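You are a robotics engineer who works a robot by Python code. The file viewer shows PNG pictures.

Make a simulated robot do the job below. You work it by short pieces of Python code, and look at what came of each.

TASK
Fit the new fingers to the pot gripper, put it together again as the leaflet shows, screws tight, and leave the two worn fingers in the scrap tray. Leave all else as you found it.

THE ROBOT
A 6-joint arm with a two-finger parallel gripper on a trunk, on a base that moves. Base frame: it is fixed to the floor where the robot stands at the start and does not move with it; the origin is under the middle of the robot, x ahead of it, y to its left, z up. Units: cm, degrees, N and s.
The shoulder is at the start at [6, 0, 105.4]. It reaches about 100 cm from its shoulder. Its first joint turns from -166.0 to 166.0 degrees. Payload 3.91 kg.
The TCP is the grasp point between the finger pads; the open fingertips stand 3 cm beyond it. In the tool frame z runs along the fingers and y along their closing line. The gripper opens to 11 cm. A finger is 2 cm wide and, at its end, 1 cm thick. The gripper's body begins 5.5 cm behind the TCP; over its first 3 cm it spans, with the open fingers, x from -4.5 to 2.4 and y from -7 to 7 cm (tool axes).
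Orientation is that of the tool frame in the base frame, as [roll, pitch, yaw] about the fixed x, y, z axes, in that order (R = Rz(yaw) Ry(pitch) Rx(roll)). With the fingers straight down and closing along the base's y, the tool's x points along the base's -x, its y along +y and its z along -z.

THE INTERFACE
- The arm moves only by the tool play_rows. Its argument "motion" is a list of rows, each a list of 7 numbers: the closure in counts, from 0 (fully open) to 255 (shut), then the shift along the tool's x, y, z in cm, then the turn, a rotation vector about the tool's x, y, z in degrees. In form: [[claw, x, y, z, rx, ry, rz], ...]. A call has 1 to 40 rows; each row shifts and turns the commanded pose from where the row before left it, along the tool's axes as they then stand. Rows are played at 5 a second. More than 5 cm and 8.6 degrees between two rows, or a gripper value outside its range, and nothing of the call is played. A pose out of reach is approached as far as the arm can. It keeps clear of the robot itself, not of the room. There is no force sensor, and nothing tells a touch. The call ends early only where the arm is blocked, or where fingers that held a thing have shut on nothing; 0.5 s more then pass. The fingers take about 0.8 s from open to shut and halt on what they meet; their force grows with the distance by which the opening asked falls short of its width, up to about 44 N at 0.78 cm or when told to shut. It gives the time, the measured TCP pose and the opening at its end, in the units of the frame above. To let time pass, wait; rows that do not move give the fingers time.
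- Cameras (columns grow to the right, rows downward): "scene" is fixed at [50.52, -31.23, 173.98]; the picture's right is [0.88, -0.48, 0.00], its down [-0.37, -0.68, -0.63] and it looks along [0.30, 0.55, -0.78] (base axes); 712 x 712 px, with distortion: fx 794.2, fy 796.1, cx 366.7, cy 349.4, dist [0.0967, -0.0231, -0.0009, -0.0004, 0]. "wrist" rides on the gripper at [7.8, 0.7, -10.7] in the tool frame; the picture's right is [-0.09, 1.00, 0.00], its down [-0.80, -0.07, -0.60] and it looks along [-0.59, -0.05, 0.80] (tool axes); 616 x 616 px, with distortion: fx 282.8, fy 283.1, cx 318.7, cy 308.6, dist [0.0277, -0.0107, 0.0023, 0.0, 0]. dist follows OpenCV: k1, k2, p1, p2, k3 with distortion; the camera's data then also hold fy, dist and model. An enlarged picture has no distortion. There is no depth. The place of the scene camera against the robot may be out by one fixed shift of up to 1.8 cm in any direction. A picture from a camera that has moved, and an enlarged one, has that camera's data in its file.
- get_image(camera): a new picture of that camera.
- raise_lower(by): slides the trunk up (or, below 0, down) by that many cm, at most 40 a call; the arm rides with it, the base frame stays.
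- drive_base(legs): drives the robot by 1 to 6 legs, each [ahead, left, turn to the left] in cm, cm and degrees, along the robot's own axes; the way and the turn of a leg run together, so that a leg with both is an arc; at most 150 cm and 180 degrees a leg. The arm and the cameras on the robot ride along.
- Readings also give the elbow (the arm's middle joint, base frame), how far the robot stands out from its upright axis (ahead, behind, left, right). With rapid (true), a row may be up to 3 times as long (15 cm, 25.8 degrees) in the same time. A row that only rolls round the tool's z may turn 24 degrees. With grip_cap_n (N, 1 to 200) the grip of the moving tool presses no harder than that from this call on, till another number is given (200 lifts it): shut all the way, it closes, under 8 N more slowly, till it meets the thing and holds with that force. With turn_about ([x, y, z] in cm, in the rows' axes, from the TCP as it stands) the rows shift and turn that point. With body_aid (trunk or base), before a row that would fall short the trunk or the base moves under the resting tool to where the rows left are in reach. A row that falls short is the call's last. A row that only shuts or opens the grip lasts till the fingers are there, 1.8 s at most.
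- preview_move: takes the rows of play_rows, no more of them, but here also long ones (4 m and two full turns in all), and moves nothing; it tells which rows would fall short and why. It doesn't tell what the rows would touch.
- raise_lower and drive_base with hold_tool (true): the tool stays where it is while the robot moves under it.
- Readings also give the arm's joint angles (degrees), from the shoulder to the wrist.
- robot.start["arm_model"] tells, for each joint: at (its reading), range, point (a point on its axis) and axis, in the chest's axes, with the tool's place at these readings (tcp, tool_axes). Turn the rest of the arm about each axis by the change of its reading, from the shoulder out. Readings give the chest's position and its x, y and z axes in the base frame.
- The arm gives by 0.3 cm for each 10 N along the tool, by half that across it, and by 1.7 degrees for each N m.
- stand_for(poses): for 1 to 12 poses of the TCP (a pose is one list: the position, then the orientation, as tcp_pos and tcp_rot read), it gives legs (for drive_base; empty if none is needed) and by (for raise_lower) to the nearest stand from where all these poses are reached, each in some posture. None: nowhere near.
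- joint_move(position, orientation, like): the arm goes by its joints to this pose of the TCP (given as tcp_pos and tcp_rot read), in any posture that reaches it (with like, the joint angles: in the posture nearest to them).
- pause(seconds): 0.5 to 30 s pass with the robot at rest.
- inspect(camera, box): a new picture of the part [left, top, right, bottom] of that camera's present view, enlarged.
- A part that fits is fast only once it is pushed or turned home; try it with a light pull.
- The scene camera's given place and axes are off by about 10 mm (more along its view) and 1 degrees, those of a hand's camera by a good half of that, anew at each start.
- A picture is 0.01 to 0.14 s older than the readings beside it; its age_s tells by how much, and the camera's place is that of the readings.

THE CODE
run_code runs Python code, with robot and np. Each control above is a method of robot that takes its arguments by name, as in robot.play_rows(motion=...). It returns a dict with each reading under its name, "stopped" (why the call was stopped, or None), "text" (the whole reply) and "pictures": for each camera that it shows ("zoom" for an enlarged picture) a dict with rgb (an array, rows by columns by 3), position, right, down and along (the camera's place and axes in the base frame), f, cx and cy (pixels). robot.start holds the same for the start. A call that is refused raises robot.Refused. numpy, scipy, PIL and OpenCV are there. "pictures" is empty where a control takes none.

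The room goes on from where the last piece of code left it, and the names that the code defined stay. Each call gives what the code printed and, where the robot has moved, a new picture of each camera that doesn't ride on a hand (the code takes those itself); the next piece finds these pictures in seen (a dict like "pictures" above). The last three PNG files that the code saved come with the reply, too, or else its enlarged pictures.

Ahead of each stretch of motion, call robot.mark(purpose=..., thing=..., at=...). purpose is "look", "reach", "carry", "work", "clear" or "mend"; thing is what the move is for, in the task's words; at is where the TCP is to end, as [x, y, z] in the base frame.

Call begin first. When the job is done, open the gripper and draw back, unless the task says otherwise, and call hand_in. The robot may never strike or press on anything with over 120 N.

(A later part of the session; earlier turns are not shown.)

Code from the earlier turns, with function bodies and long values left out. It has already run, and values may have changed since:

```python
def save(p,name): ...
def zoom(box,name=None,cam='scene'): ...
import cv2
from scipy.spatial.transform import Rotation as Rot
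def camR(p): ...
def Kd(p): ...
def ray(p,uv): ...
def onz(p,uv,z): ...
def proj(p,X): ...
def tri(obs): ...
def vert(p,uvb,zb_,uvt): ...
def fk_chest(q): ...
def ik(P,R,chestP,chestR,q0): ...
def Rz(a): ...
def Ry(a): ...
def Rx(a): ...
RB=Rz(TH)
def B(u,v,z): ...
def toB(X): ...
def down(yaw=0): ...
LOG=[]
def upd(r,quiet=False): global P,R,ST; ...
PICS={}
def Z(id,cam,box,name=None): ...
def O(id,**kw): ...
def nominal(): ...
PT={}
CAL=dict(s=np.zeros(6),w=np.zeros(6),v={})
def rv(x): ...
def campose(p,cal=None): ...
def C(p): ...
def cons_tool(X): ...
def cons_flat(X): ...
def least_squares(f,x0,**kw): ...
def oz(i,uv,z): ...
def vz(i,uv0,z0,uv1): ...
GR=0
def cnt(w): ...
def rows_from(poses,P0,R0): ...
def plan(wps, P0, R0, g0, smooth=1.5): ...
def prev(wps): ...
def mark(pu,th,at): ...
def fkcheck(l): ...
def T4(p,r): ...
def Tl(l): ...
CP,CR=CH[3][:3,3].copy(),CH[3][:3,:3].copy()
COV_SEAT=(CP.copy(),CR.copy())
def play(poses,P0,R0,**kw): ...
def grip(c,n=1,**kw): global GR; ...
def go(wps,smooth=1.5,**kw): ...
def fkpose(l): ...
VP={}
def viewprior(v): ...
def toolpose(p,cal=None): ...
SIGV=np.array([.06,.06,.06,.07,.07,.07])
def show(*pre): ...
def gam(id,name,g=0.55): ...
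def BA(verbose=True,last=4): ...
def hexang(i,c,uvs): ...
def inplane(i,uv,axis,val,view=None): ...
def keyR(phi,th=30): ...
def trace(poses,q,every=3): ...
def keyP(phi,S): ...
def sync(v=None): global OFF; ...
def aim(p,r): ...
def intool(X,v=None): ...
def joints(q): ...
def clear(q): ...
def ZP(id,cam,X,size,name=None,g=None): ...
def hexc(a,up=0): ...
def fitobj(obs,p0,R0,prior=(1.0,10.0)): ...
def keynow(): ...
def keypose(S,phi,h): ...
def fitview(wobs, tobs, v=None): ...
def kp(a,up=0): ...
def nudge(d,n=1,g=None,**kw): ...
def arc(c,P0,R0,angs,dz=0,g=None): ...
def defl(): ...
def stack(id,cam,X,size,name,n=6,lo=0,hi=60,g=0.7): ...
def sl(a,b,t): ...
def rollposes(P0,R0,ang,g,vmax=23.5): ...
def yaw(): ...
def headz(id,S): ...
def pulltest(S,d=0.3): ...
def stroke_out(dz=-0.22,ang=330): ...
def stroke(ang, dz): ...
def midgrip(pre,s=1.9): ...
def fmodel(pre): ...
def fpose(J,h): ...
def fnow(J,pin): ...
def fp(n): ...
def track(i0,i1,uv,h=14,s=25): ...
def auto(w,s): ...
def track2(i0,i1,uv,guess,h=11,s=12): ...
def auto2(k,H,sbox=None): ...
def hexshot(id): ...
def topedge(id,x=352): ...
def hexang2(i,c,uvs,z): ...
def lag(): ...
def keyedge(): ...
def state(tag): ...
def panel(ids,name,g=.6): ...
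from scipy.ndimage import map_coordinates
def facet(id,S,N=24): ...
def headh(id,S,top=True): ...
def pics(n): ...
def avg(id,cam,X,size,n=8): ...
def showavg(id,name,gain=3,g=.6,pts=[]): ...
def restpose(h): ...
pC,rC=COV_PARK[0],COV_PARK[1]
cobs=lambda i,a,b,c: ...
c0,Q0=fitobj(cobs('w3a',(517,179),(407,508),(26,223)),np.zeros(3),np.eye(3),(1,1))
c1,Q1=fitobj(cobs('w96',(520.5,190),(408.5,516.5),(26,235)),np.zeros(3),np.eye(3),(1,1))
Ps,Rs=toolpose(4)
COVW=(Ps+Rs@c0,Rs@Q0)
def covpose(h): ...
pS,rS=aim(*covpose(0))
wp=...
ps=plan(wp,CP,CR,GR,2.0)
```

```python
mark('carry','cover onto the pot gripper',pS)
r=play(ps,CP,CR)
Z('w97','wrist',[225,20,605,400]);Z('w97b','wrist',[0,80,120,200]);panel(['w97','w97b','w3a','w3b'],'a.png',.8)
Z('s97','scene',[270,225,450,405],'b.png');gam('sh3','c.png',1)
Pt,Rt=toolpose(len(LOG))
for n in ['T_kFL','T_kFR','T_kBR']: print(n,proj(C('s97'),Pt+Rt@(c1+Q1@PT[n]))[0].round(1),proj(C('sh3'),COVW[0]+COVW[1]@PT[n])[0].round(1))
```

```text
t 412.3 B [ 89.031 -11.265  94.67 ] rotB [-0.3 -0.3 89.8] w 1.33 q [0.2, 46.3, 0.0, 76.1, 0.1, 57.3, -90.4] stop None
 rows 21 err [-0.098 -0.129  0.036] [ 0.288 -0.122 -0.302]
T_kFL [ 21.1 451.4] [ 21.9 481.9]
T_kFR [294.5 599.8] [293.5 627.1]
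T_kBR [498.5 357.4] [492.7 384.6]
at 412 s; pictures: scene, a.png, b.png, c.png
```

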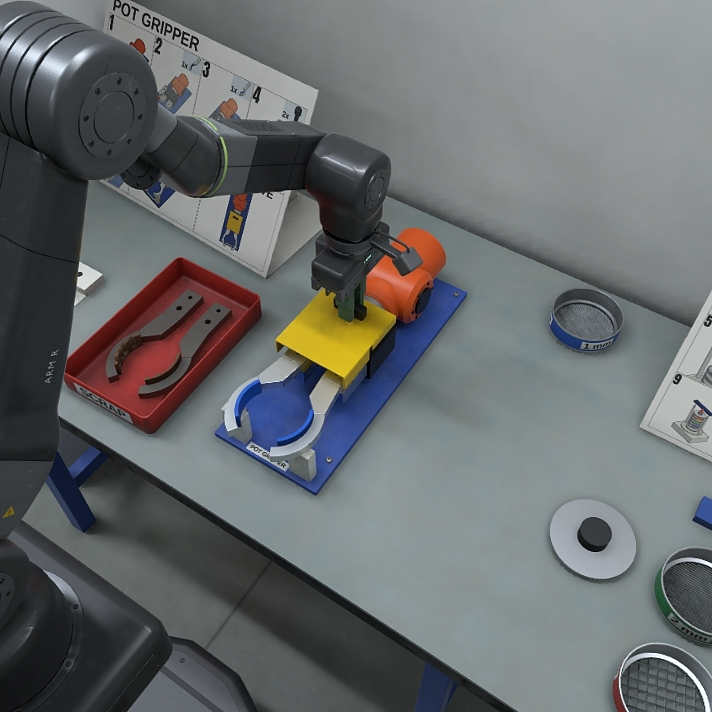

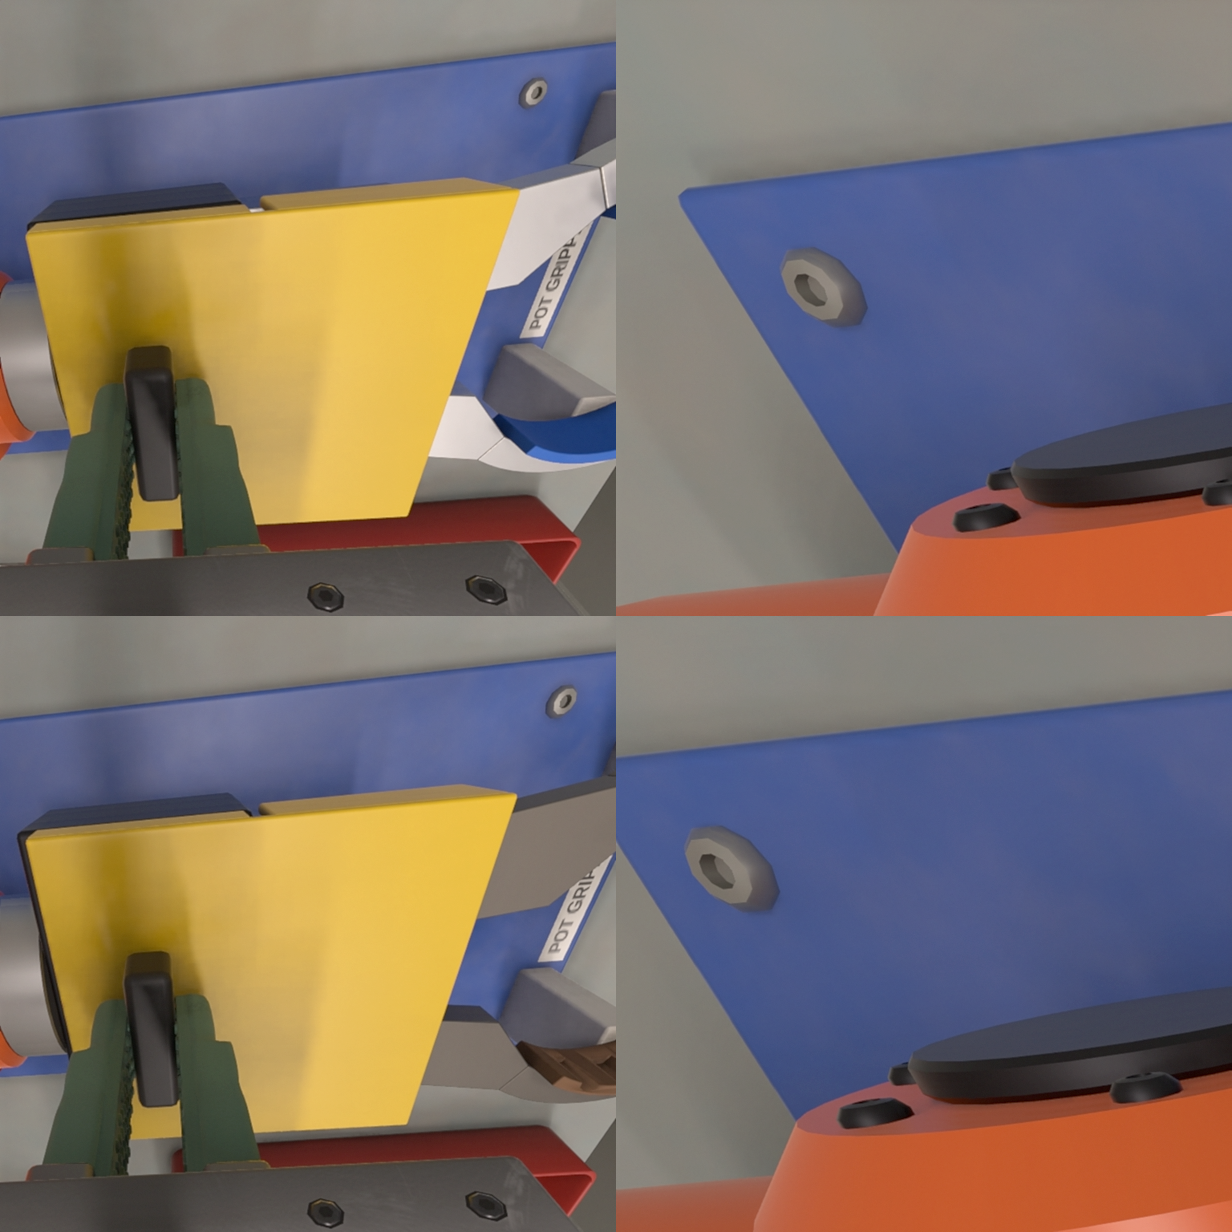

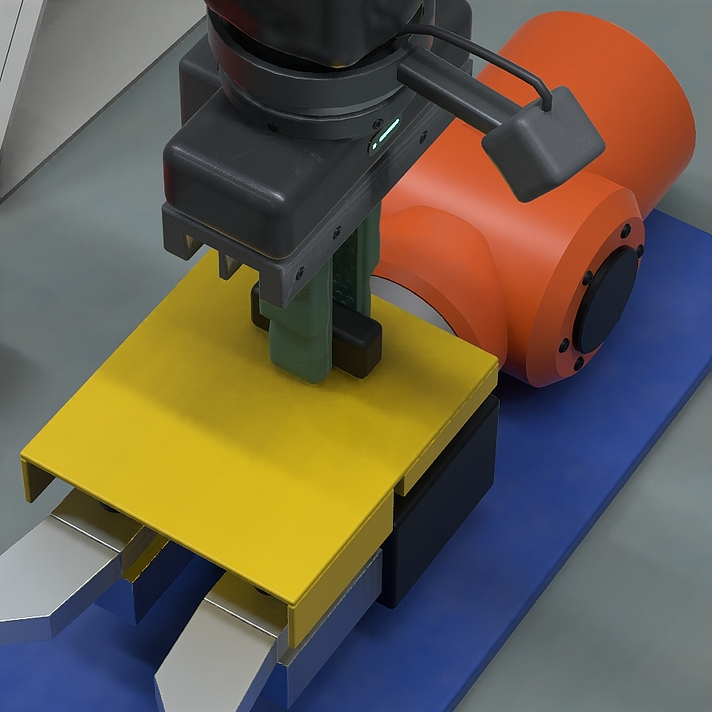

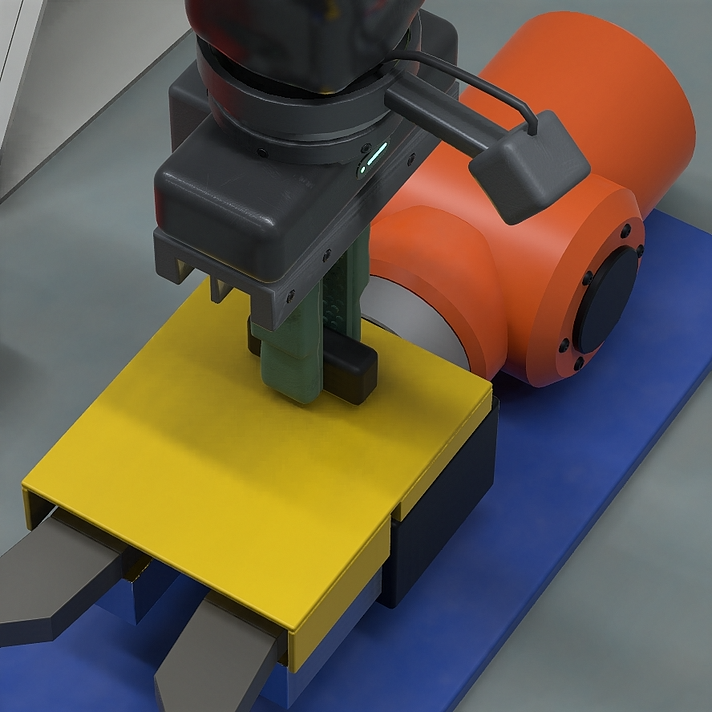

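```python
def tm(ia,ua,ib,ub,h=12,s=7,yellow=False,sc=1.0):
    def ch(i):
        a=PICS[i]['rgb'].astype(np.float32)
        return np.clip((np.minimum(a[...,0],a[...,1]*1.15)-a[...,2]-np.clip(a[...,0]-1.4*a[...,1],0,None))/60,0,1) if yellow else a.mean(2)
    U=8
    def pat(im,c,h,sc=1): 
        g=np.arange(-h*U,h*U+1)/U*sc;return map_coordinates(im,np.meshgrid(c[1]+g,c[0]+g,indexing='ij'),order=1).astype(np.float32)
    m=cv2.matchTemplate(pat(ch(ib),ub,h+s),pat(ch(ia),ua,h,1/sc),cv2.TM_CCOEFF_NORMED);_,v,_,l=cv2.minMaxLoc(m)
    return np.array(ub)+np.array(l)/U-s,round(v,2)
def covfit(s,w,wb):
    global c1,Q1
    v=len(LOG);VP.pop(v,None);CAL['v'][v]=np.zeros(6);Pt,Rt=toolpose(v);O=[]
    for n in ['T_kFL','T_kFR','T_kBR']:
        for ref,cur in (('sh3',s),('w3a',w)):
            uv,q=tm(ref,proj(C(ref),COVW[0]+COVW[1]@PT[n])[0],cur,proj(C(cur),Pt+Rt@(c1+Q1@PT[n]))[0],yellow=True);O.append((cur,'c',PT[n],uv,q))
    for n in ['T_s1','T_s3','T_s4','T_led']:
        uv,q=tm('sh3',proj(C('sh3'),Ps+Rs@PT[n])[0],s,proj(C(s),Pt+Rt@PT[n])[0],h=8);O.append((s,'t',PT[n],uv,q))
    for n,ref,cur,h,ss in (('scrFR','w3a',w,18,8),('scrBR','w3b',wb,45,20)):
        sc=((PT[n]-C(ref)['position'])@C(ref)['along'])/((PT[n]-C(cur)['position'])@C(cur)['along'])
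        uv,q=tm(ref,proj(C(ref),PT[n])[0],cur,proj(C(cur),PT[n])[0],h=h,s=ss,sc=sc);O.append((cur,'w',PT[n],uv,q))
    print([o[4] for o in O])
    def f(x):
        CAL['v'][v]=x[:6];Pt,Rt=toolpose(v);c=c1+x[6:9];Q=Q1@rv(x[9:]);r=[]
        for i,k,X,uv,q in O:
            W=X if k=='w' else Pt+Rt@(X if k=='t' else c+Q@X);r+=list((proj(C(i),W)[0]-uv)*(2.5 if i!=wb else 1))
        return np.r_[r,x[:6]/(SIGV*[2,2,2,1,1,1]),x[6:9]/[.3,.02,.3],x[9:]/[.2,1,.2]]
    x=np.zeros(12)
    for it in range(3):
        r0=f(x);J=np.array([(f(x+1e-4*e)-r0)/1e-4 for e in np.eye(12)]).T;x=x-np.linalg.lstsq(J,r0,rcond=None)[0]
    print(f(x)[:-12].round(1),x);c1=c1+x[6:9];Q1=Q1@rv(x[9:]);Pt,Rt=toolpose(v);sync(v)
    for n in ['pinL','pinR']:
        X=COVW[1].T@(PT[n]-COVW[0]);print(n,'socket offset',toB(Pt+Rt@(c1+Q1@X)-PT[n]))
    print('rot',toB(Rot.from_matrix(Rt@Q1@COVW[1].T).as_rotvec(degrees=True)))
print(PICS['sh3']['view'])
covfit('s97','w97','w97b')
```

```text
4
[1.0, 0.98, 0.99, 0.95, 1.0, 0.99, 0.99, 0.95, 0.94, 0.97, 0.99, 0.99]
[-0.2 -0.4 -0.2 -0.3  0.5  0.8  0.5  0.1 -0.5  0.6 -0.9  0.6  0.5  5.1
 -0.4 -1.1 -0.1 -1.6 -0.3 -1.7 -0.   0.2  1.3 -1.1] [-0.033 -0.003 -0.017 -0.087 -0.015  0.002  0.02  -0.005  0.044  0.008
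  0.314  0.236]
off [-0.148 -0.081  0.02 ] [ 0.171  0.043 -0.313]
pinL socket offset [ 0.027 -0.176  1.564]
pinR socket offset [-0.057 -0.176  1.582]
rot [-0.154  0.106 -0.704]
at 412 s; pictures: none, as the robot has not moved
```

```python
p,r_=aim(*covpose(1.05));print(toB(p-CP))
r=go([(p,r_,None,0.35)],1.0)
def covpics(n):
    Z(f'w{n}','wrist',[225,20,605,400]);Z(f'w{n}b','wrist',[0,80,120,200]);Z(f's{n}','scene',[270,225,450,405],'b.png');covfit(f's{n}',f'w{n}',f'w{n}b')
covpics(98)
```

```text
[ 0.01   0.166 -0.523]
t 413.3 B [ 88.877 -11.171  94.09 ] rotB [-0.5 -0.4 90.6] w 1.33 q [0.2, 46.5, 0.0, 76.6, 0.5, 56.3, -91.4] stop None
 rows 3 err [-0.262 -0.201 -0.021] [ 0.238 -0.215 -0.207]
[1.0, 0.98, 0.98, 0.96, 1.0, 1.0, 1.0, 0.96, 0.96, 0.97, 0.99, 0.99]
[ 0.9  0.2 -0.4  0.6 -0.   0.8  0.7  0.3  1.   1.5 -1.   1.7 -4.9 -1.8
  1.   0.1  0.9 -0.1  1.4  0.1 -0.2 -0.9  0.4  0.2] [-0.006  0.038  0.058 -0.062 -0.071  0.033  0.001  0.005 -0.024  0.081
 -0.078 -0.004]
off [-0.21  -0.112  0.054] [ 0.307 -0.168 -0.251]
pinL socket offset [-0.053 -0.018  1.121]
pinR socket offset [-0.045 -0.018  1.096]
rot [ 0.214 -0.292  0.066]
at 413 s; pictures: scene, b.png
```

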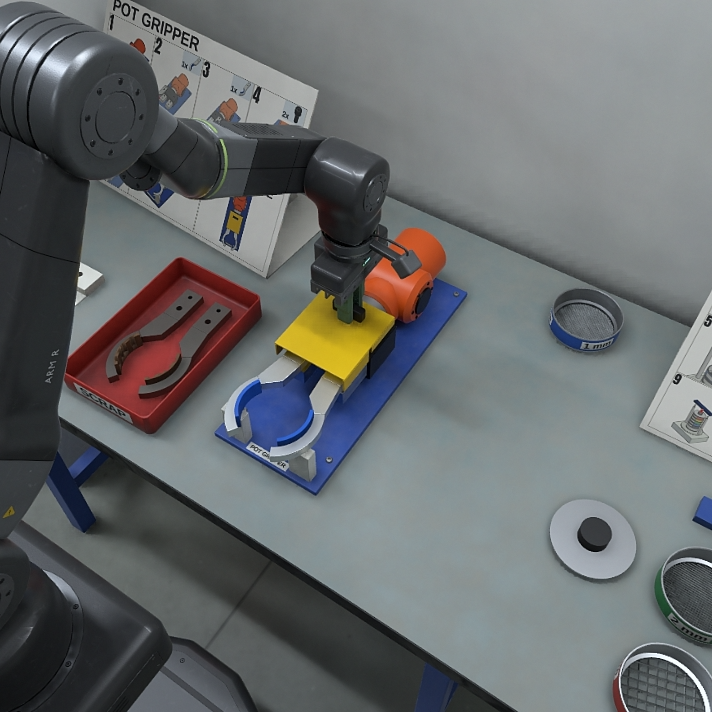

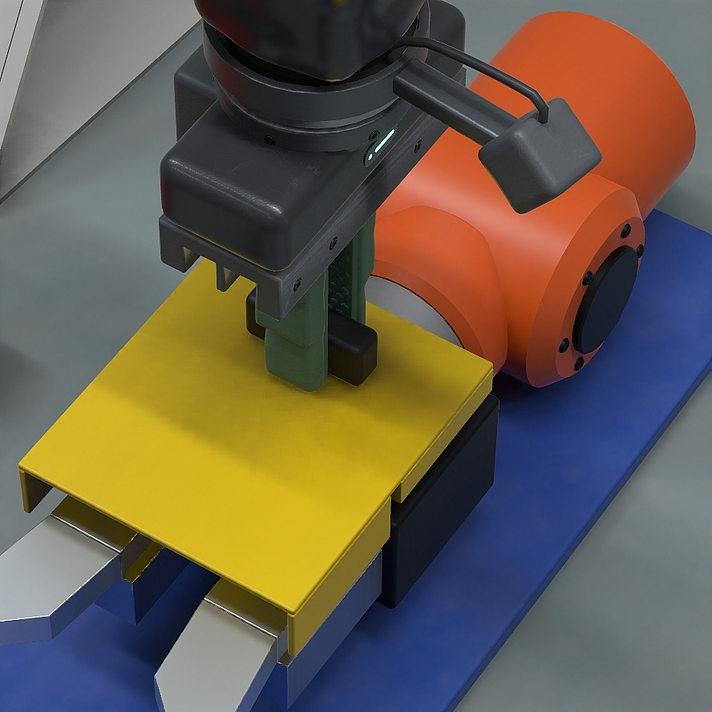

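```python
p=CP+B(0.04,0.015,-1.25)
mark('work','press the cover home on its pins',p)
r=go([(CP+B(0.04,0.015,-0.15),None,None,0.2),(p,None,None,0.25)],1.0);defl();covpics(99)
```

```text
t 415.2 B [ 88.804 -11.052  93.12 ] rotB [-0.5 -0.3 90.6] w 1.33 q [0.1, 47.6, 0.0, 76.8, 0.4, 55.2, -91.3] stop None
 rows 7 err [-0.375 -0.098  0.259] [ 0.138 -0.216 -0.207]
defl [-0.298 -0.087  0.241] [ 0.135 -0.067 -0.21 ] phi cmd 90.84457134465742
[1.0, 0.99, 0.99, 1.0, 1.0, 1.0, 1.0, 0.95, 0.94, 0.98, 1.0, 1.0]
[ 1.   0.1 -0.3  0.5 -0.   0.9  0.6  0.3  0.9  1.  -0.5  1.4 -4.9 -5.1
  1.   1.2  1.   0.5  1.5  0.8 -0.2 -1.  -0.4  0.9] [ 0.027 -0.008 -0.032 -0.015 -0.06   0.024  0.001 -0.003 -0.034  0.045
 -0.122 -0.034]
off [-0.201 -0.116  0.19 ] [ 0.179 -0.108 -0.237]
pinL socket offset [-0.004 -0.009  0.04 ]
pinR socket offset [ 0.009 -0.008  0.016]
rot [ 0.208 -0.277  0.115]
at 415 s; pictures: scene, b.png
```

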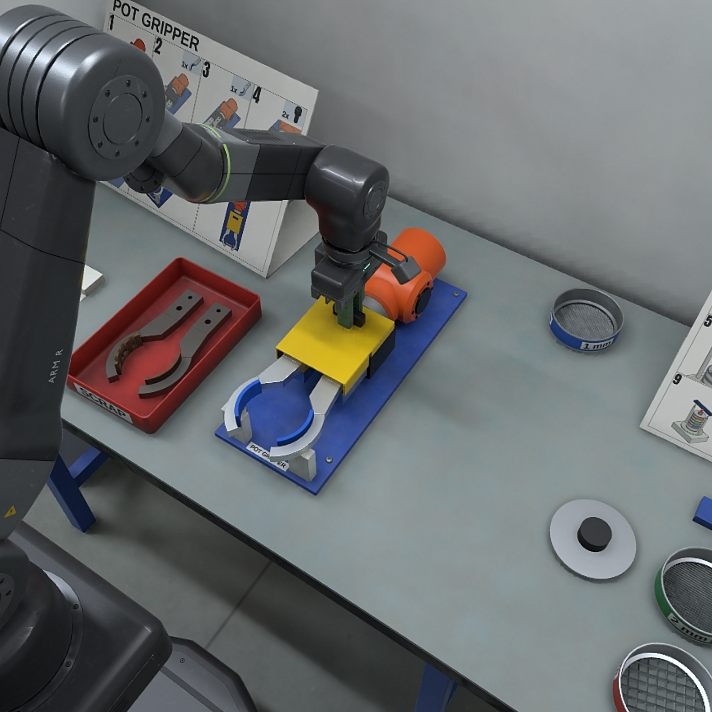

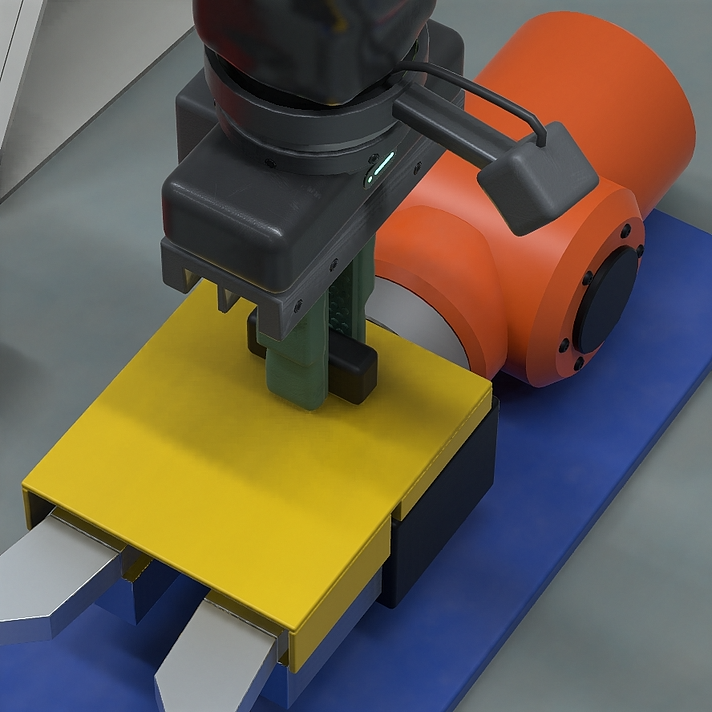

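```python
def covz(id):
    Z(id,'scene',[275,280,400,405]);o=[]
    for uv in [(393,593),(681,240),(12,384)]:
        o.append((tm('zc',uv,id,uv,h=10 if uv[0]<20 else 18,s=8,yellow=True)[0]-uv).round(2))
    print(id,o)
covz('zc99')
r=nudge([0,0,-0.55],4);defl();covz('zc100');gam('zc100','a.png',.8);gam('zc','b.png',.8)
```

```text
zc99 [array([1.38, 2.12]), array([-0.25, -0.88]), array([0.25, 2.25])]
t 416.1 B [ 88.818 -11.048  93.12 ] rotB [-0.3 -0.3 90.7] w 1.33 q [0.1, 47.9, 0.0, 76.4, 0.3, 55.4, -91.3] stop None
 rows 4 err [-0.361 -0.094  0.809] [ 0.135 -0.016 -0.106]
defl [-0.352 -0.093  0.895] [ 0.048 -0.048 -0.16 ] phi cmd 90.84457134465742
zc100 [array([1.75, 0.25]), array([ 0. , -0.5]), array([0.62, 0.75])]
at 416 s; pictures: scene, a.png, b.png
```

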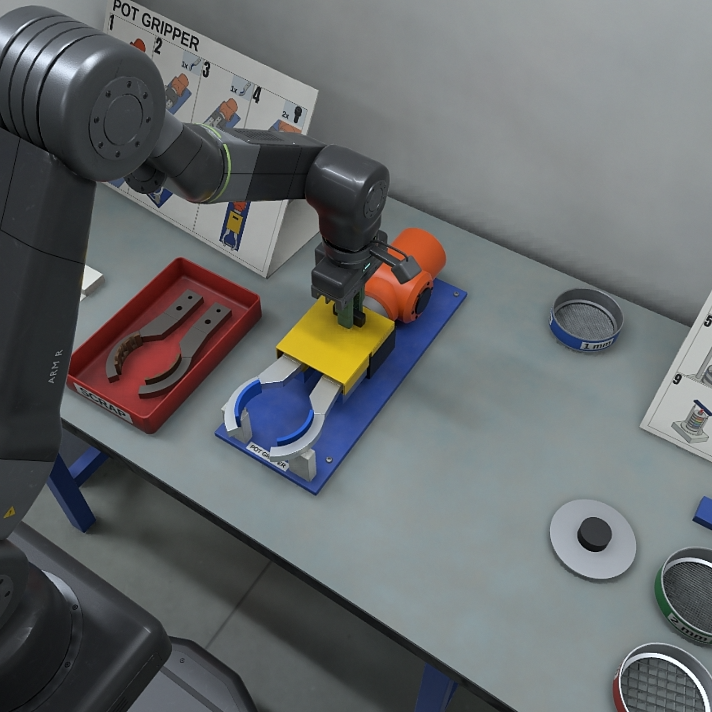

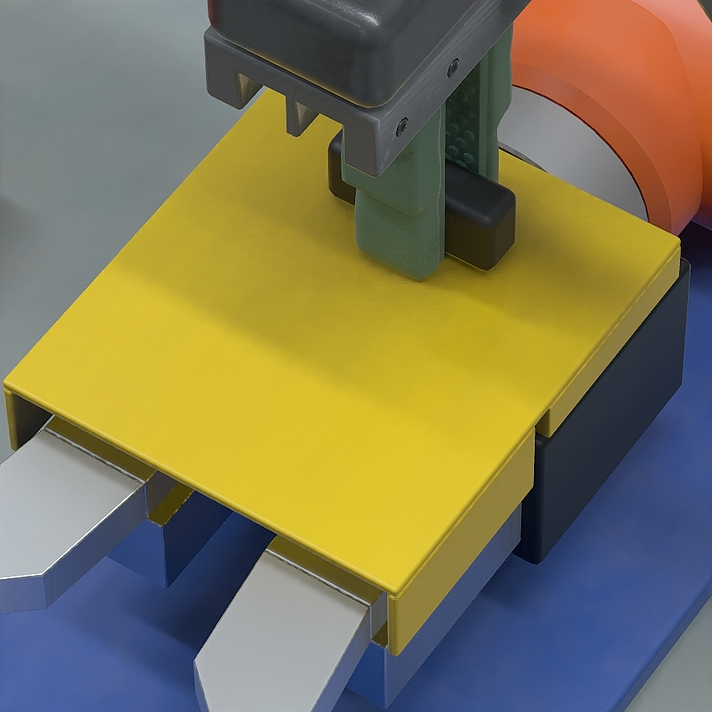

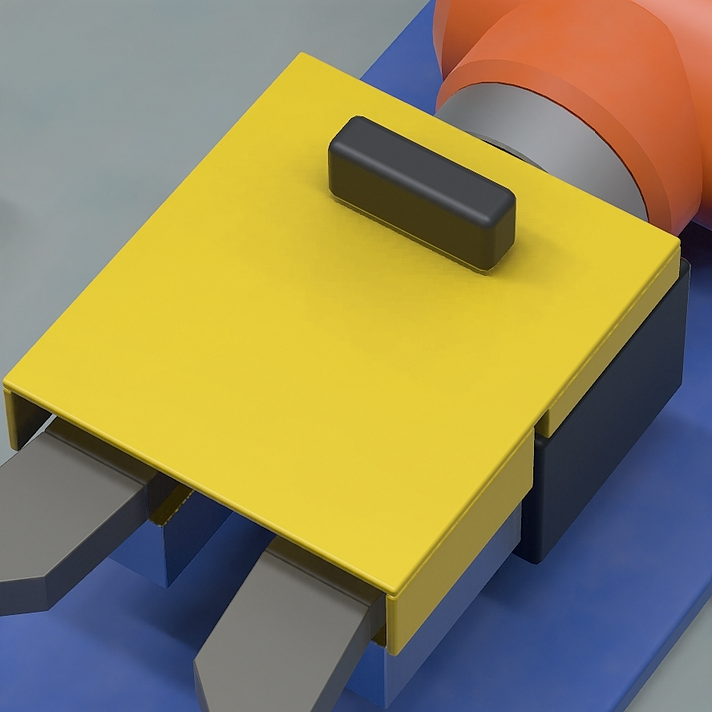

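```python
mark('work','light pull on the cover',CP+[0,0,0.86])
r=nudge([0,0,0.86],4);defl();covz('zc101')
```

```text
t 417.1 B [ 88.818 -11.048  93.12 ] rotB [-0.3 -0.3 90.7] w 1.33 q [0.1, 47.6, 0.0, 76.7, 0.3, 55.3, -91.3] stop None
 rows 4 err [-0.361 -0.094 -0.051] [ 0.135 -0.016 -0.106]
defl [-0.265 -0.024 -0.086] [ 0.054 -0.064 -0.159] phi cmd 90.84457134465742
zc101 [array([1.88, 0.25]), array([ 0. , -0.5]), array([0.62, 0.75])]
at 417 s; pictures: scene, 767_zoom.png
```

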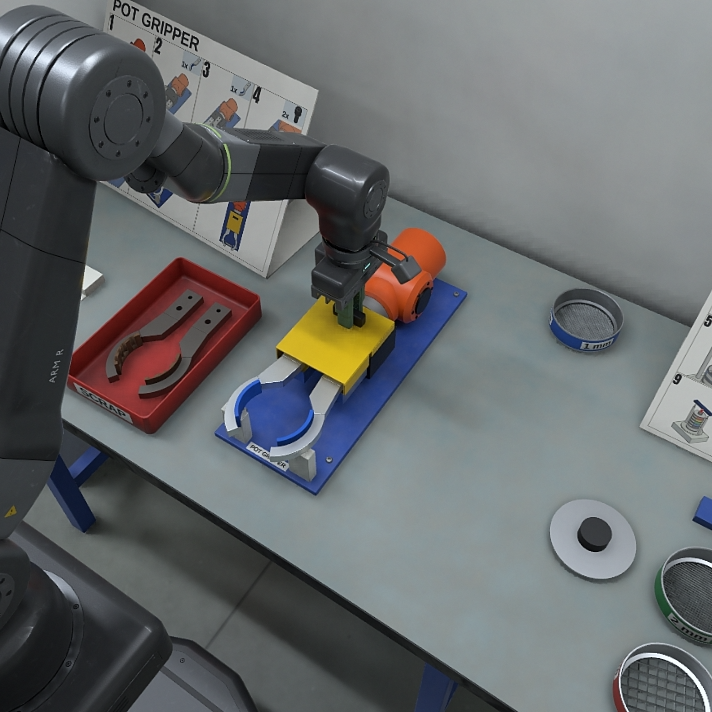

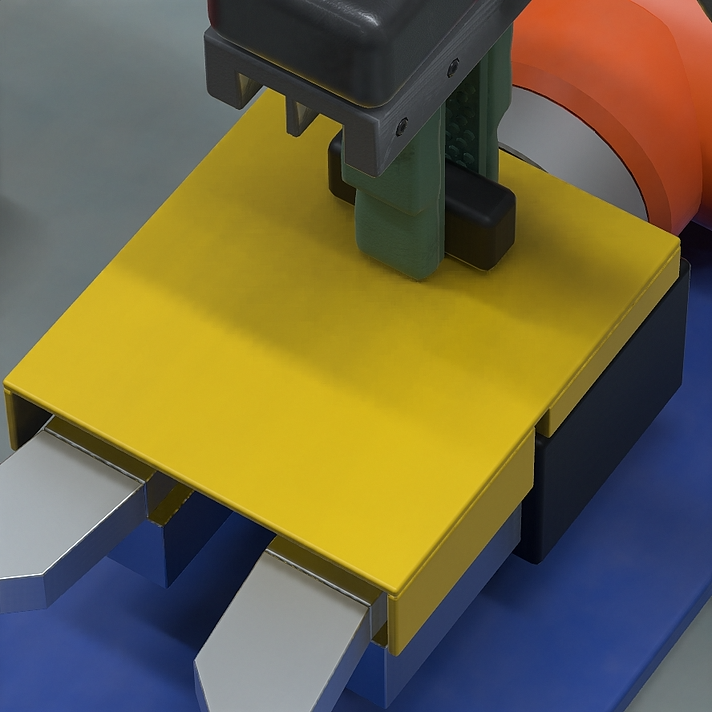

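```python
r=nudge([0,0,0.12],1);defl();covz('zc102')
```

```text
t 417.4 B [ 88.818 -11.048  93.12 ] rotB [-0.3 -0.3 90.7] w 1.33 q [0.1, 47.6, 0.0, 76.7, 0.3, 55.3, -91.3] stop None
 rows 1 err [-0.361 -0.094 -0.171] [ 0.135 -0.016 -0.106]
defl [-0.238 -0.03  -0.215] [ 0.059 -0.047 -0.161] phi cmd 90.84457134465742
zc102 [array([1.75, 0.25]), array([ 0. , -0.5]), array([0.62, 0.75])]
at 417 s; pictures: scene, 770_zoom.png
```

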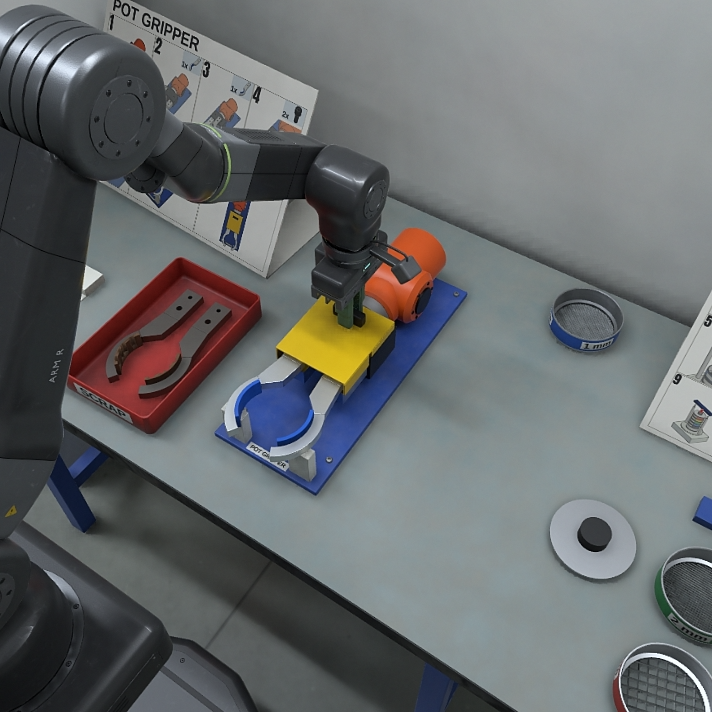

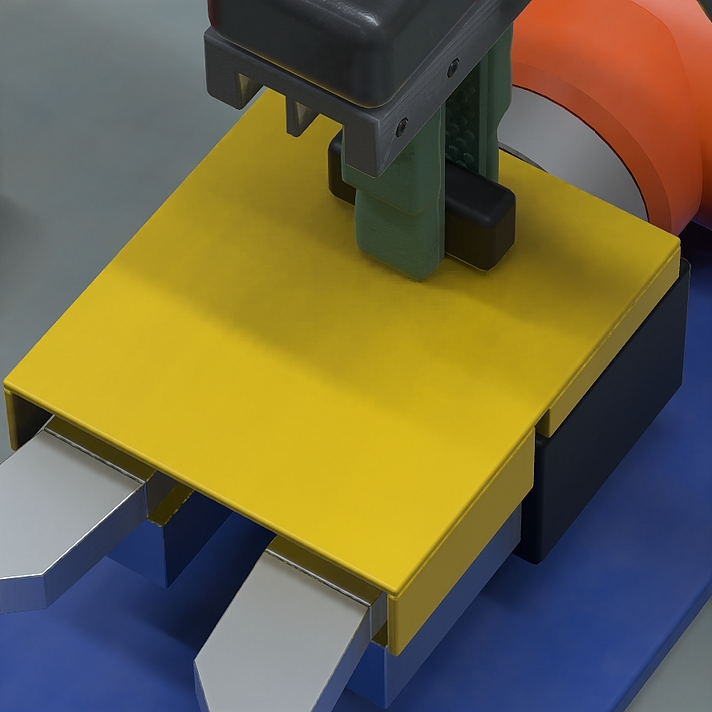

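```python
pE=B(70,-24,108)
mark('clear','cover',pE)
ps=[(CP+[0,0,-0.15],CR,cnt(3.5))]*3
ps+=plan([(CP+[0,0,6],None,cnt(3.5),2.0),(CP+B(-6,-4,11),None,0,3.5),(pE,None,0,3.5)],ps[-1][0],CR,cnt(3.5),2.0)
r=play(ps,CP,CR)
Z('wE','wrist',None,'a.png');covz('zc103');gam('zc103','b.png',.8);gam('S0','c.png',1)
```

```text
t 421.8 B [ 69.605 -24.077 107.81 ] rotB [-0.4 -0.3 90.6] w 10.99 q [19.6, 19.7, 0.0, 94.2, 0.5, 65.8, -110.8] stop None
 rows 16 err [-0.395 -0.077 -0.19 ] [ 0.137 -0.116 -0.206]
zc103 [array([8., 8.]), array([-8., -8.]), array([0.5 , 0.88])]
at 422 s; pictures: scene, a.png, b.png, c.png
```

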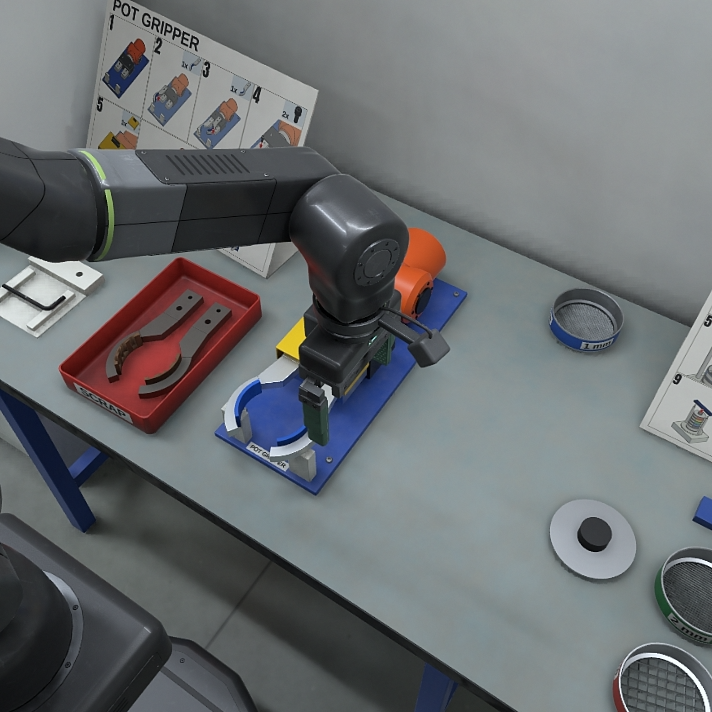

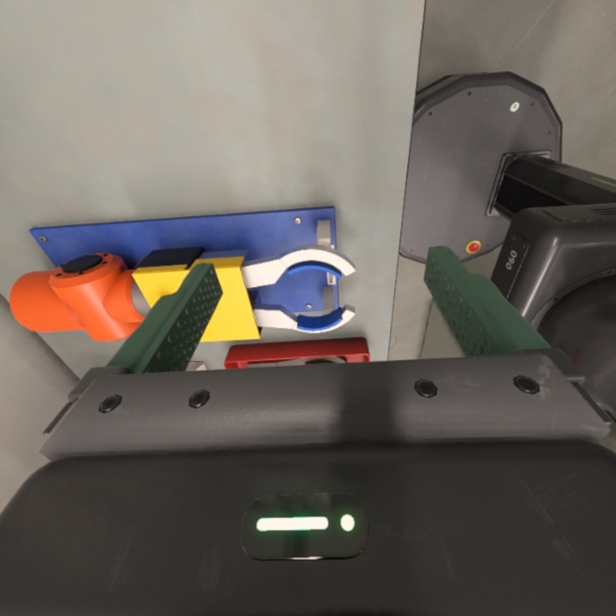

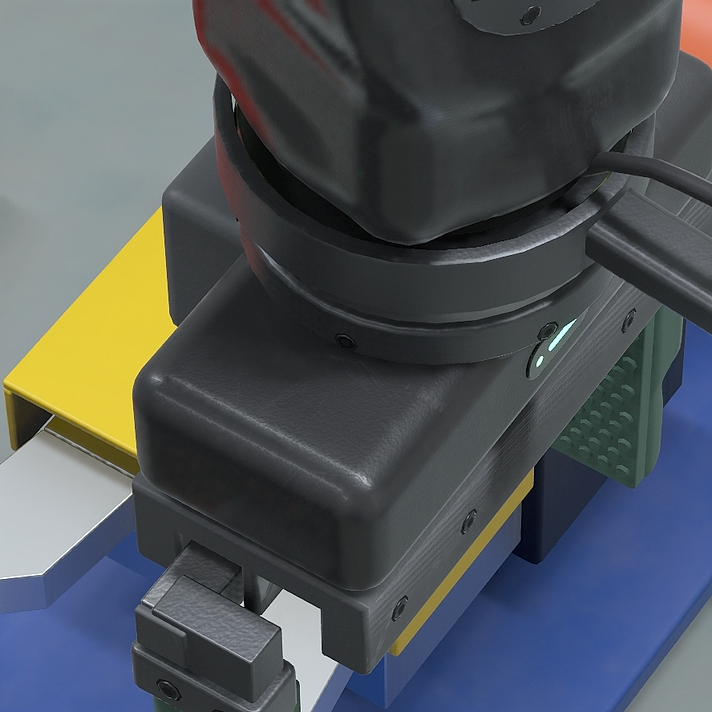

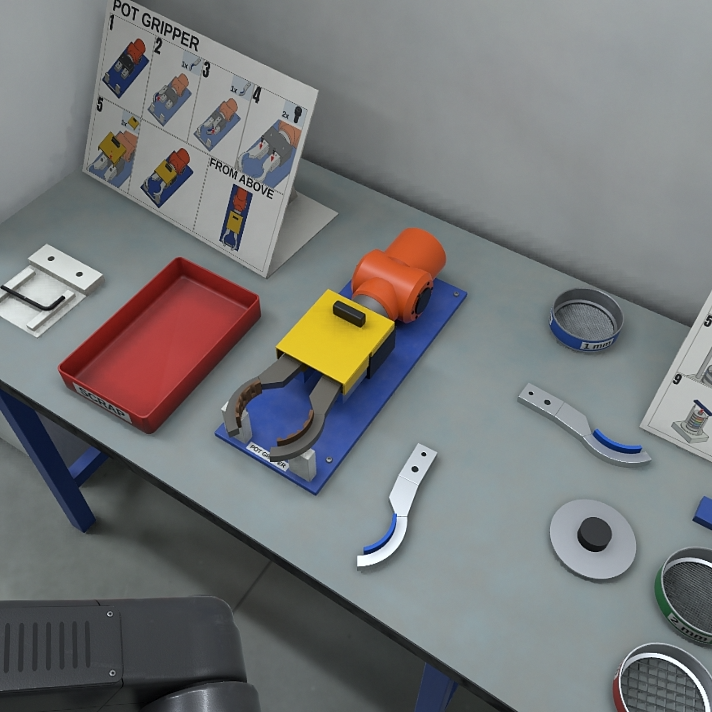

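```python
Z('wE2','wrist',[120,170,370,420],'a.png');Z('sE2','scene',[45,235,275,465],'b.png');Z('sE','scene',None)
for n,uv in dict(trayL=(64,370),trayF=(149,426),trayR=(256,298),key=(50,303),rest=(38,332),sieve=(586,340),lid=(594,535),plate=(316,488),green=(668,590),red=(625,680),leaflet=(112,14)).items():
    u,q=tm('S0',uv,'sE',uv,h=8,s=5);print(n,(u-uv).round(2),q)
print(toB(onz(C('sE'),(151,432),80)-onz(C('sE'),(149,431),80)))
```

```text
trayL [0.88 0.25] 1.0
trayF [1.25 0.12] 0.97
trayR [0.75 0.12] 1.0
key [ 0.38 -0.25] 1.0
rest [0. 0.] 1.0
sieve [0. 0.] 1.0
lid [0. 0.] 0.99
plate [0. 0.] 0.99
green [ 0.   -0.12] 0.99
red [0. 0.] 1.0
leaflet [0. 0.] 1.0
[ 0.029 -0.337  0.   ]
at 422 s; pictures: a.png, b.png
```

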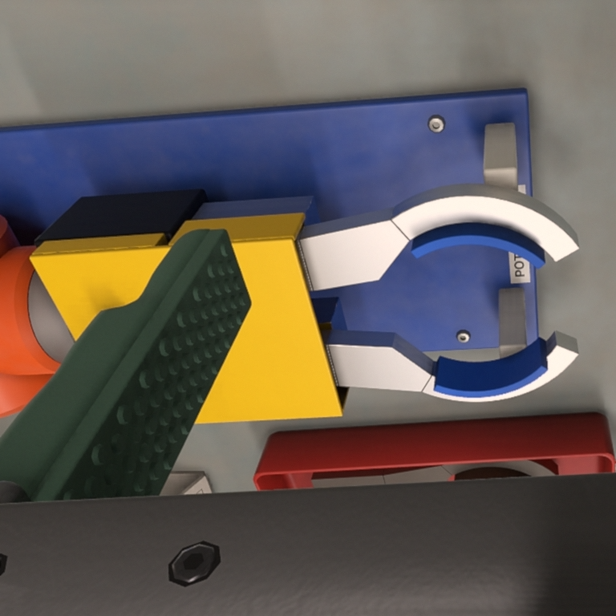

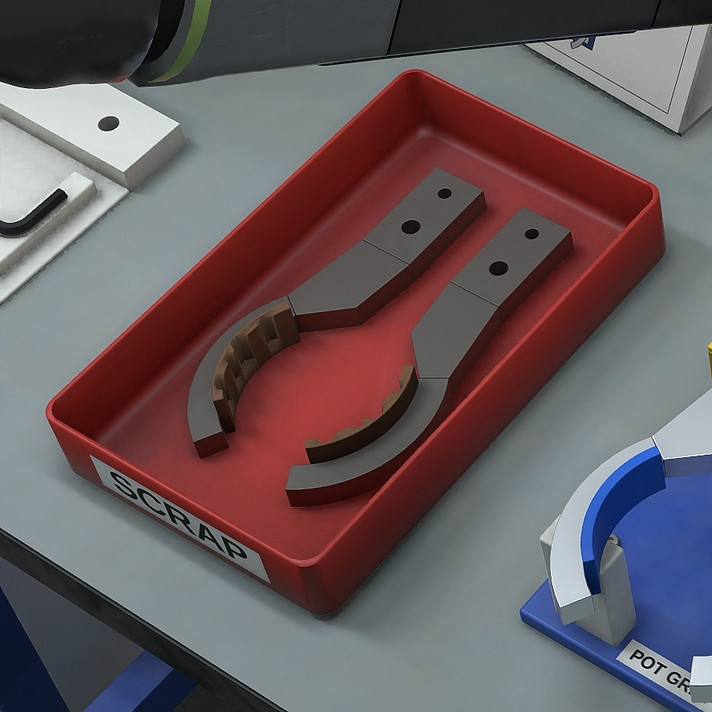

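Request:
hand_in()

```text
Handed in.
```

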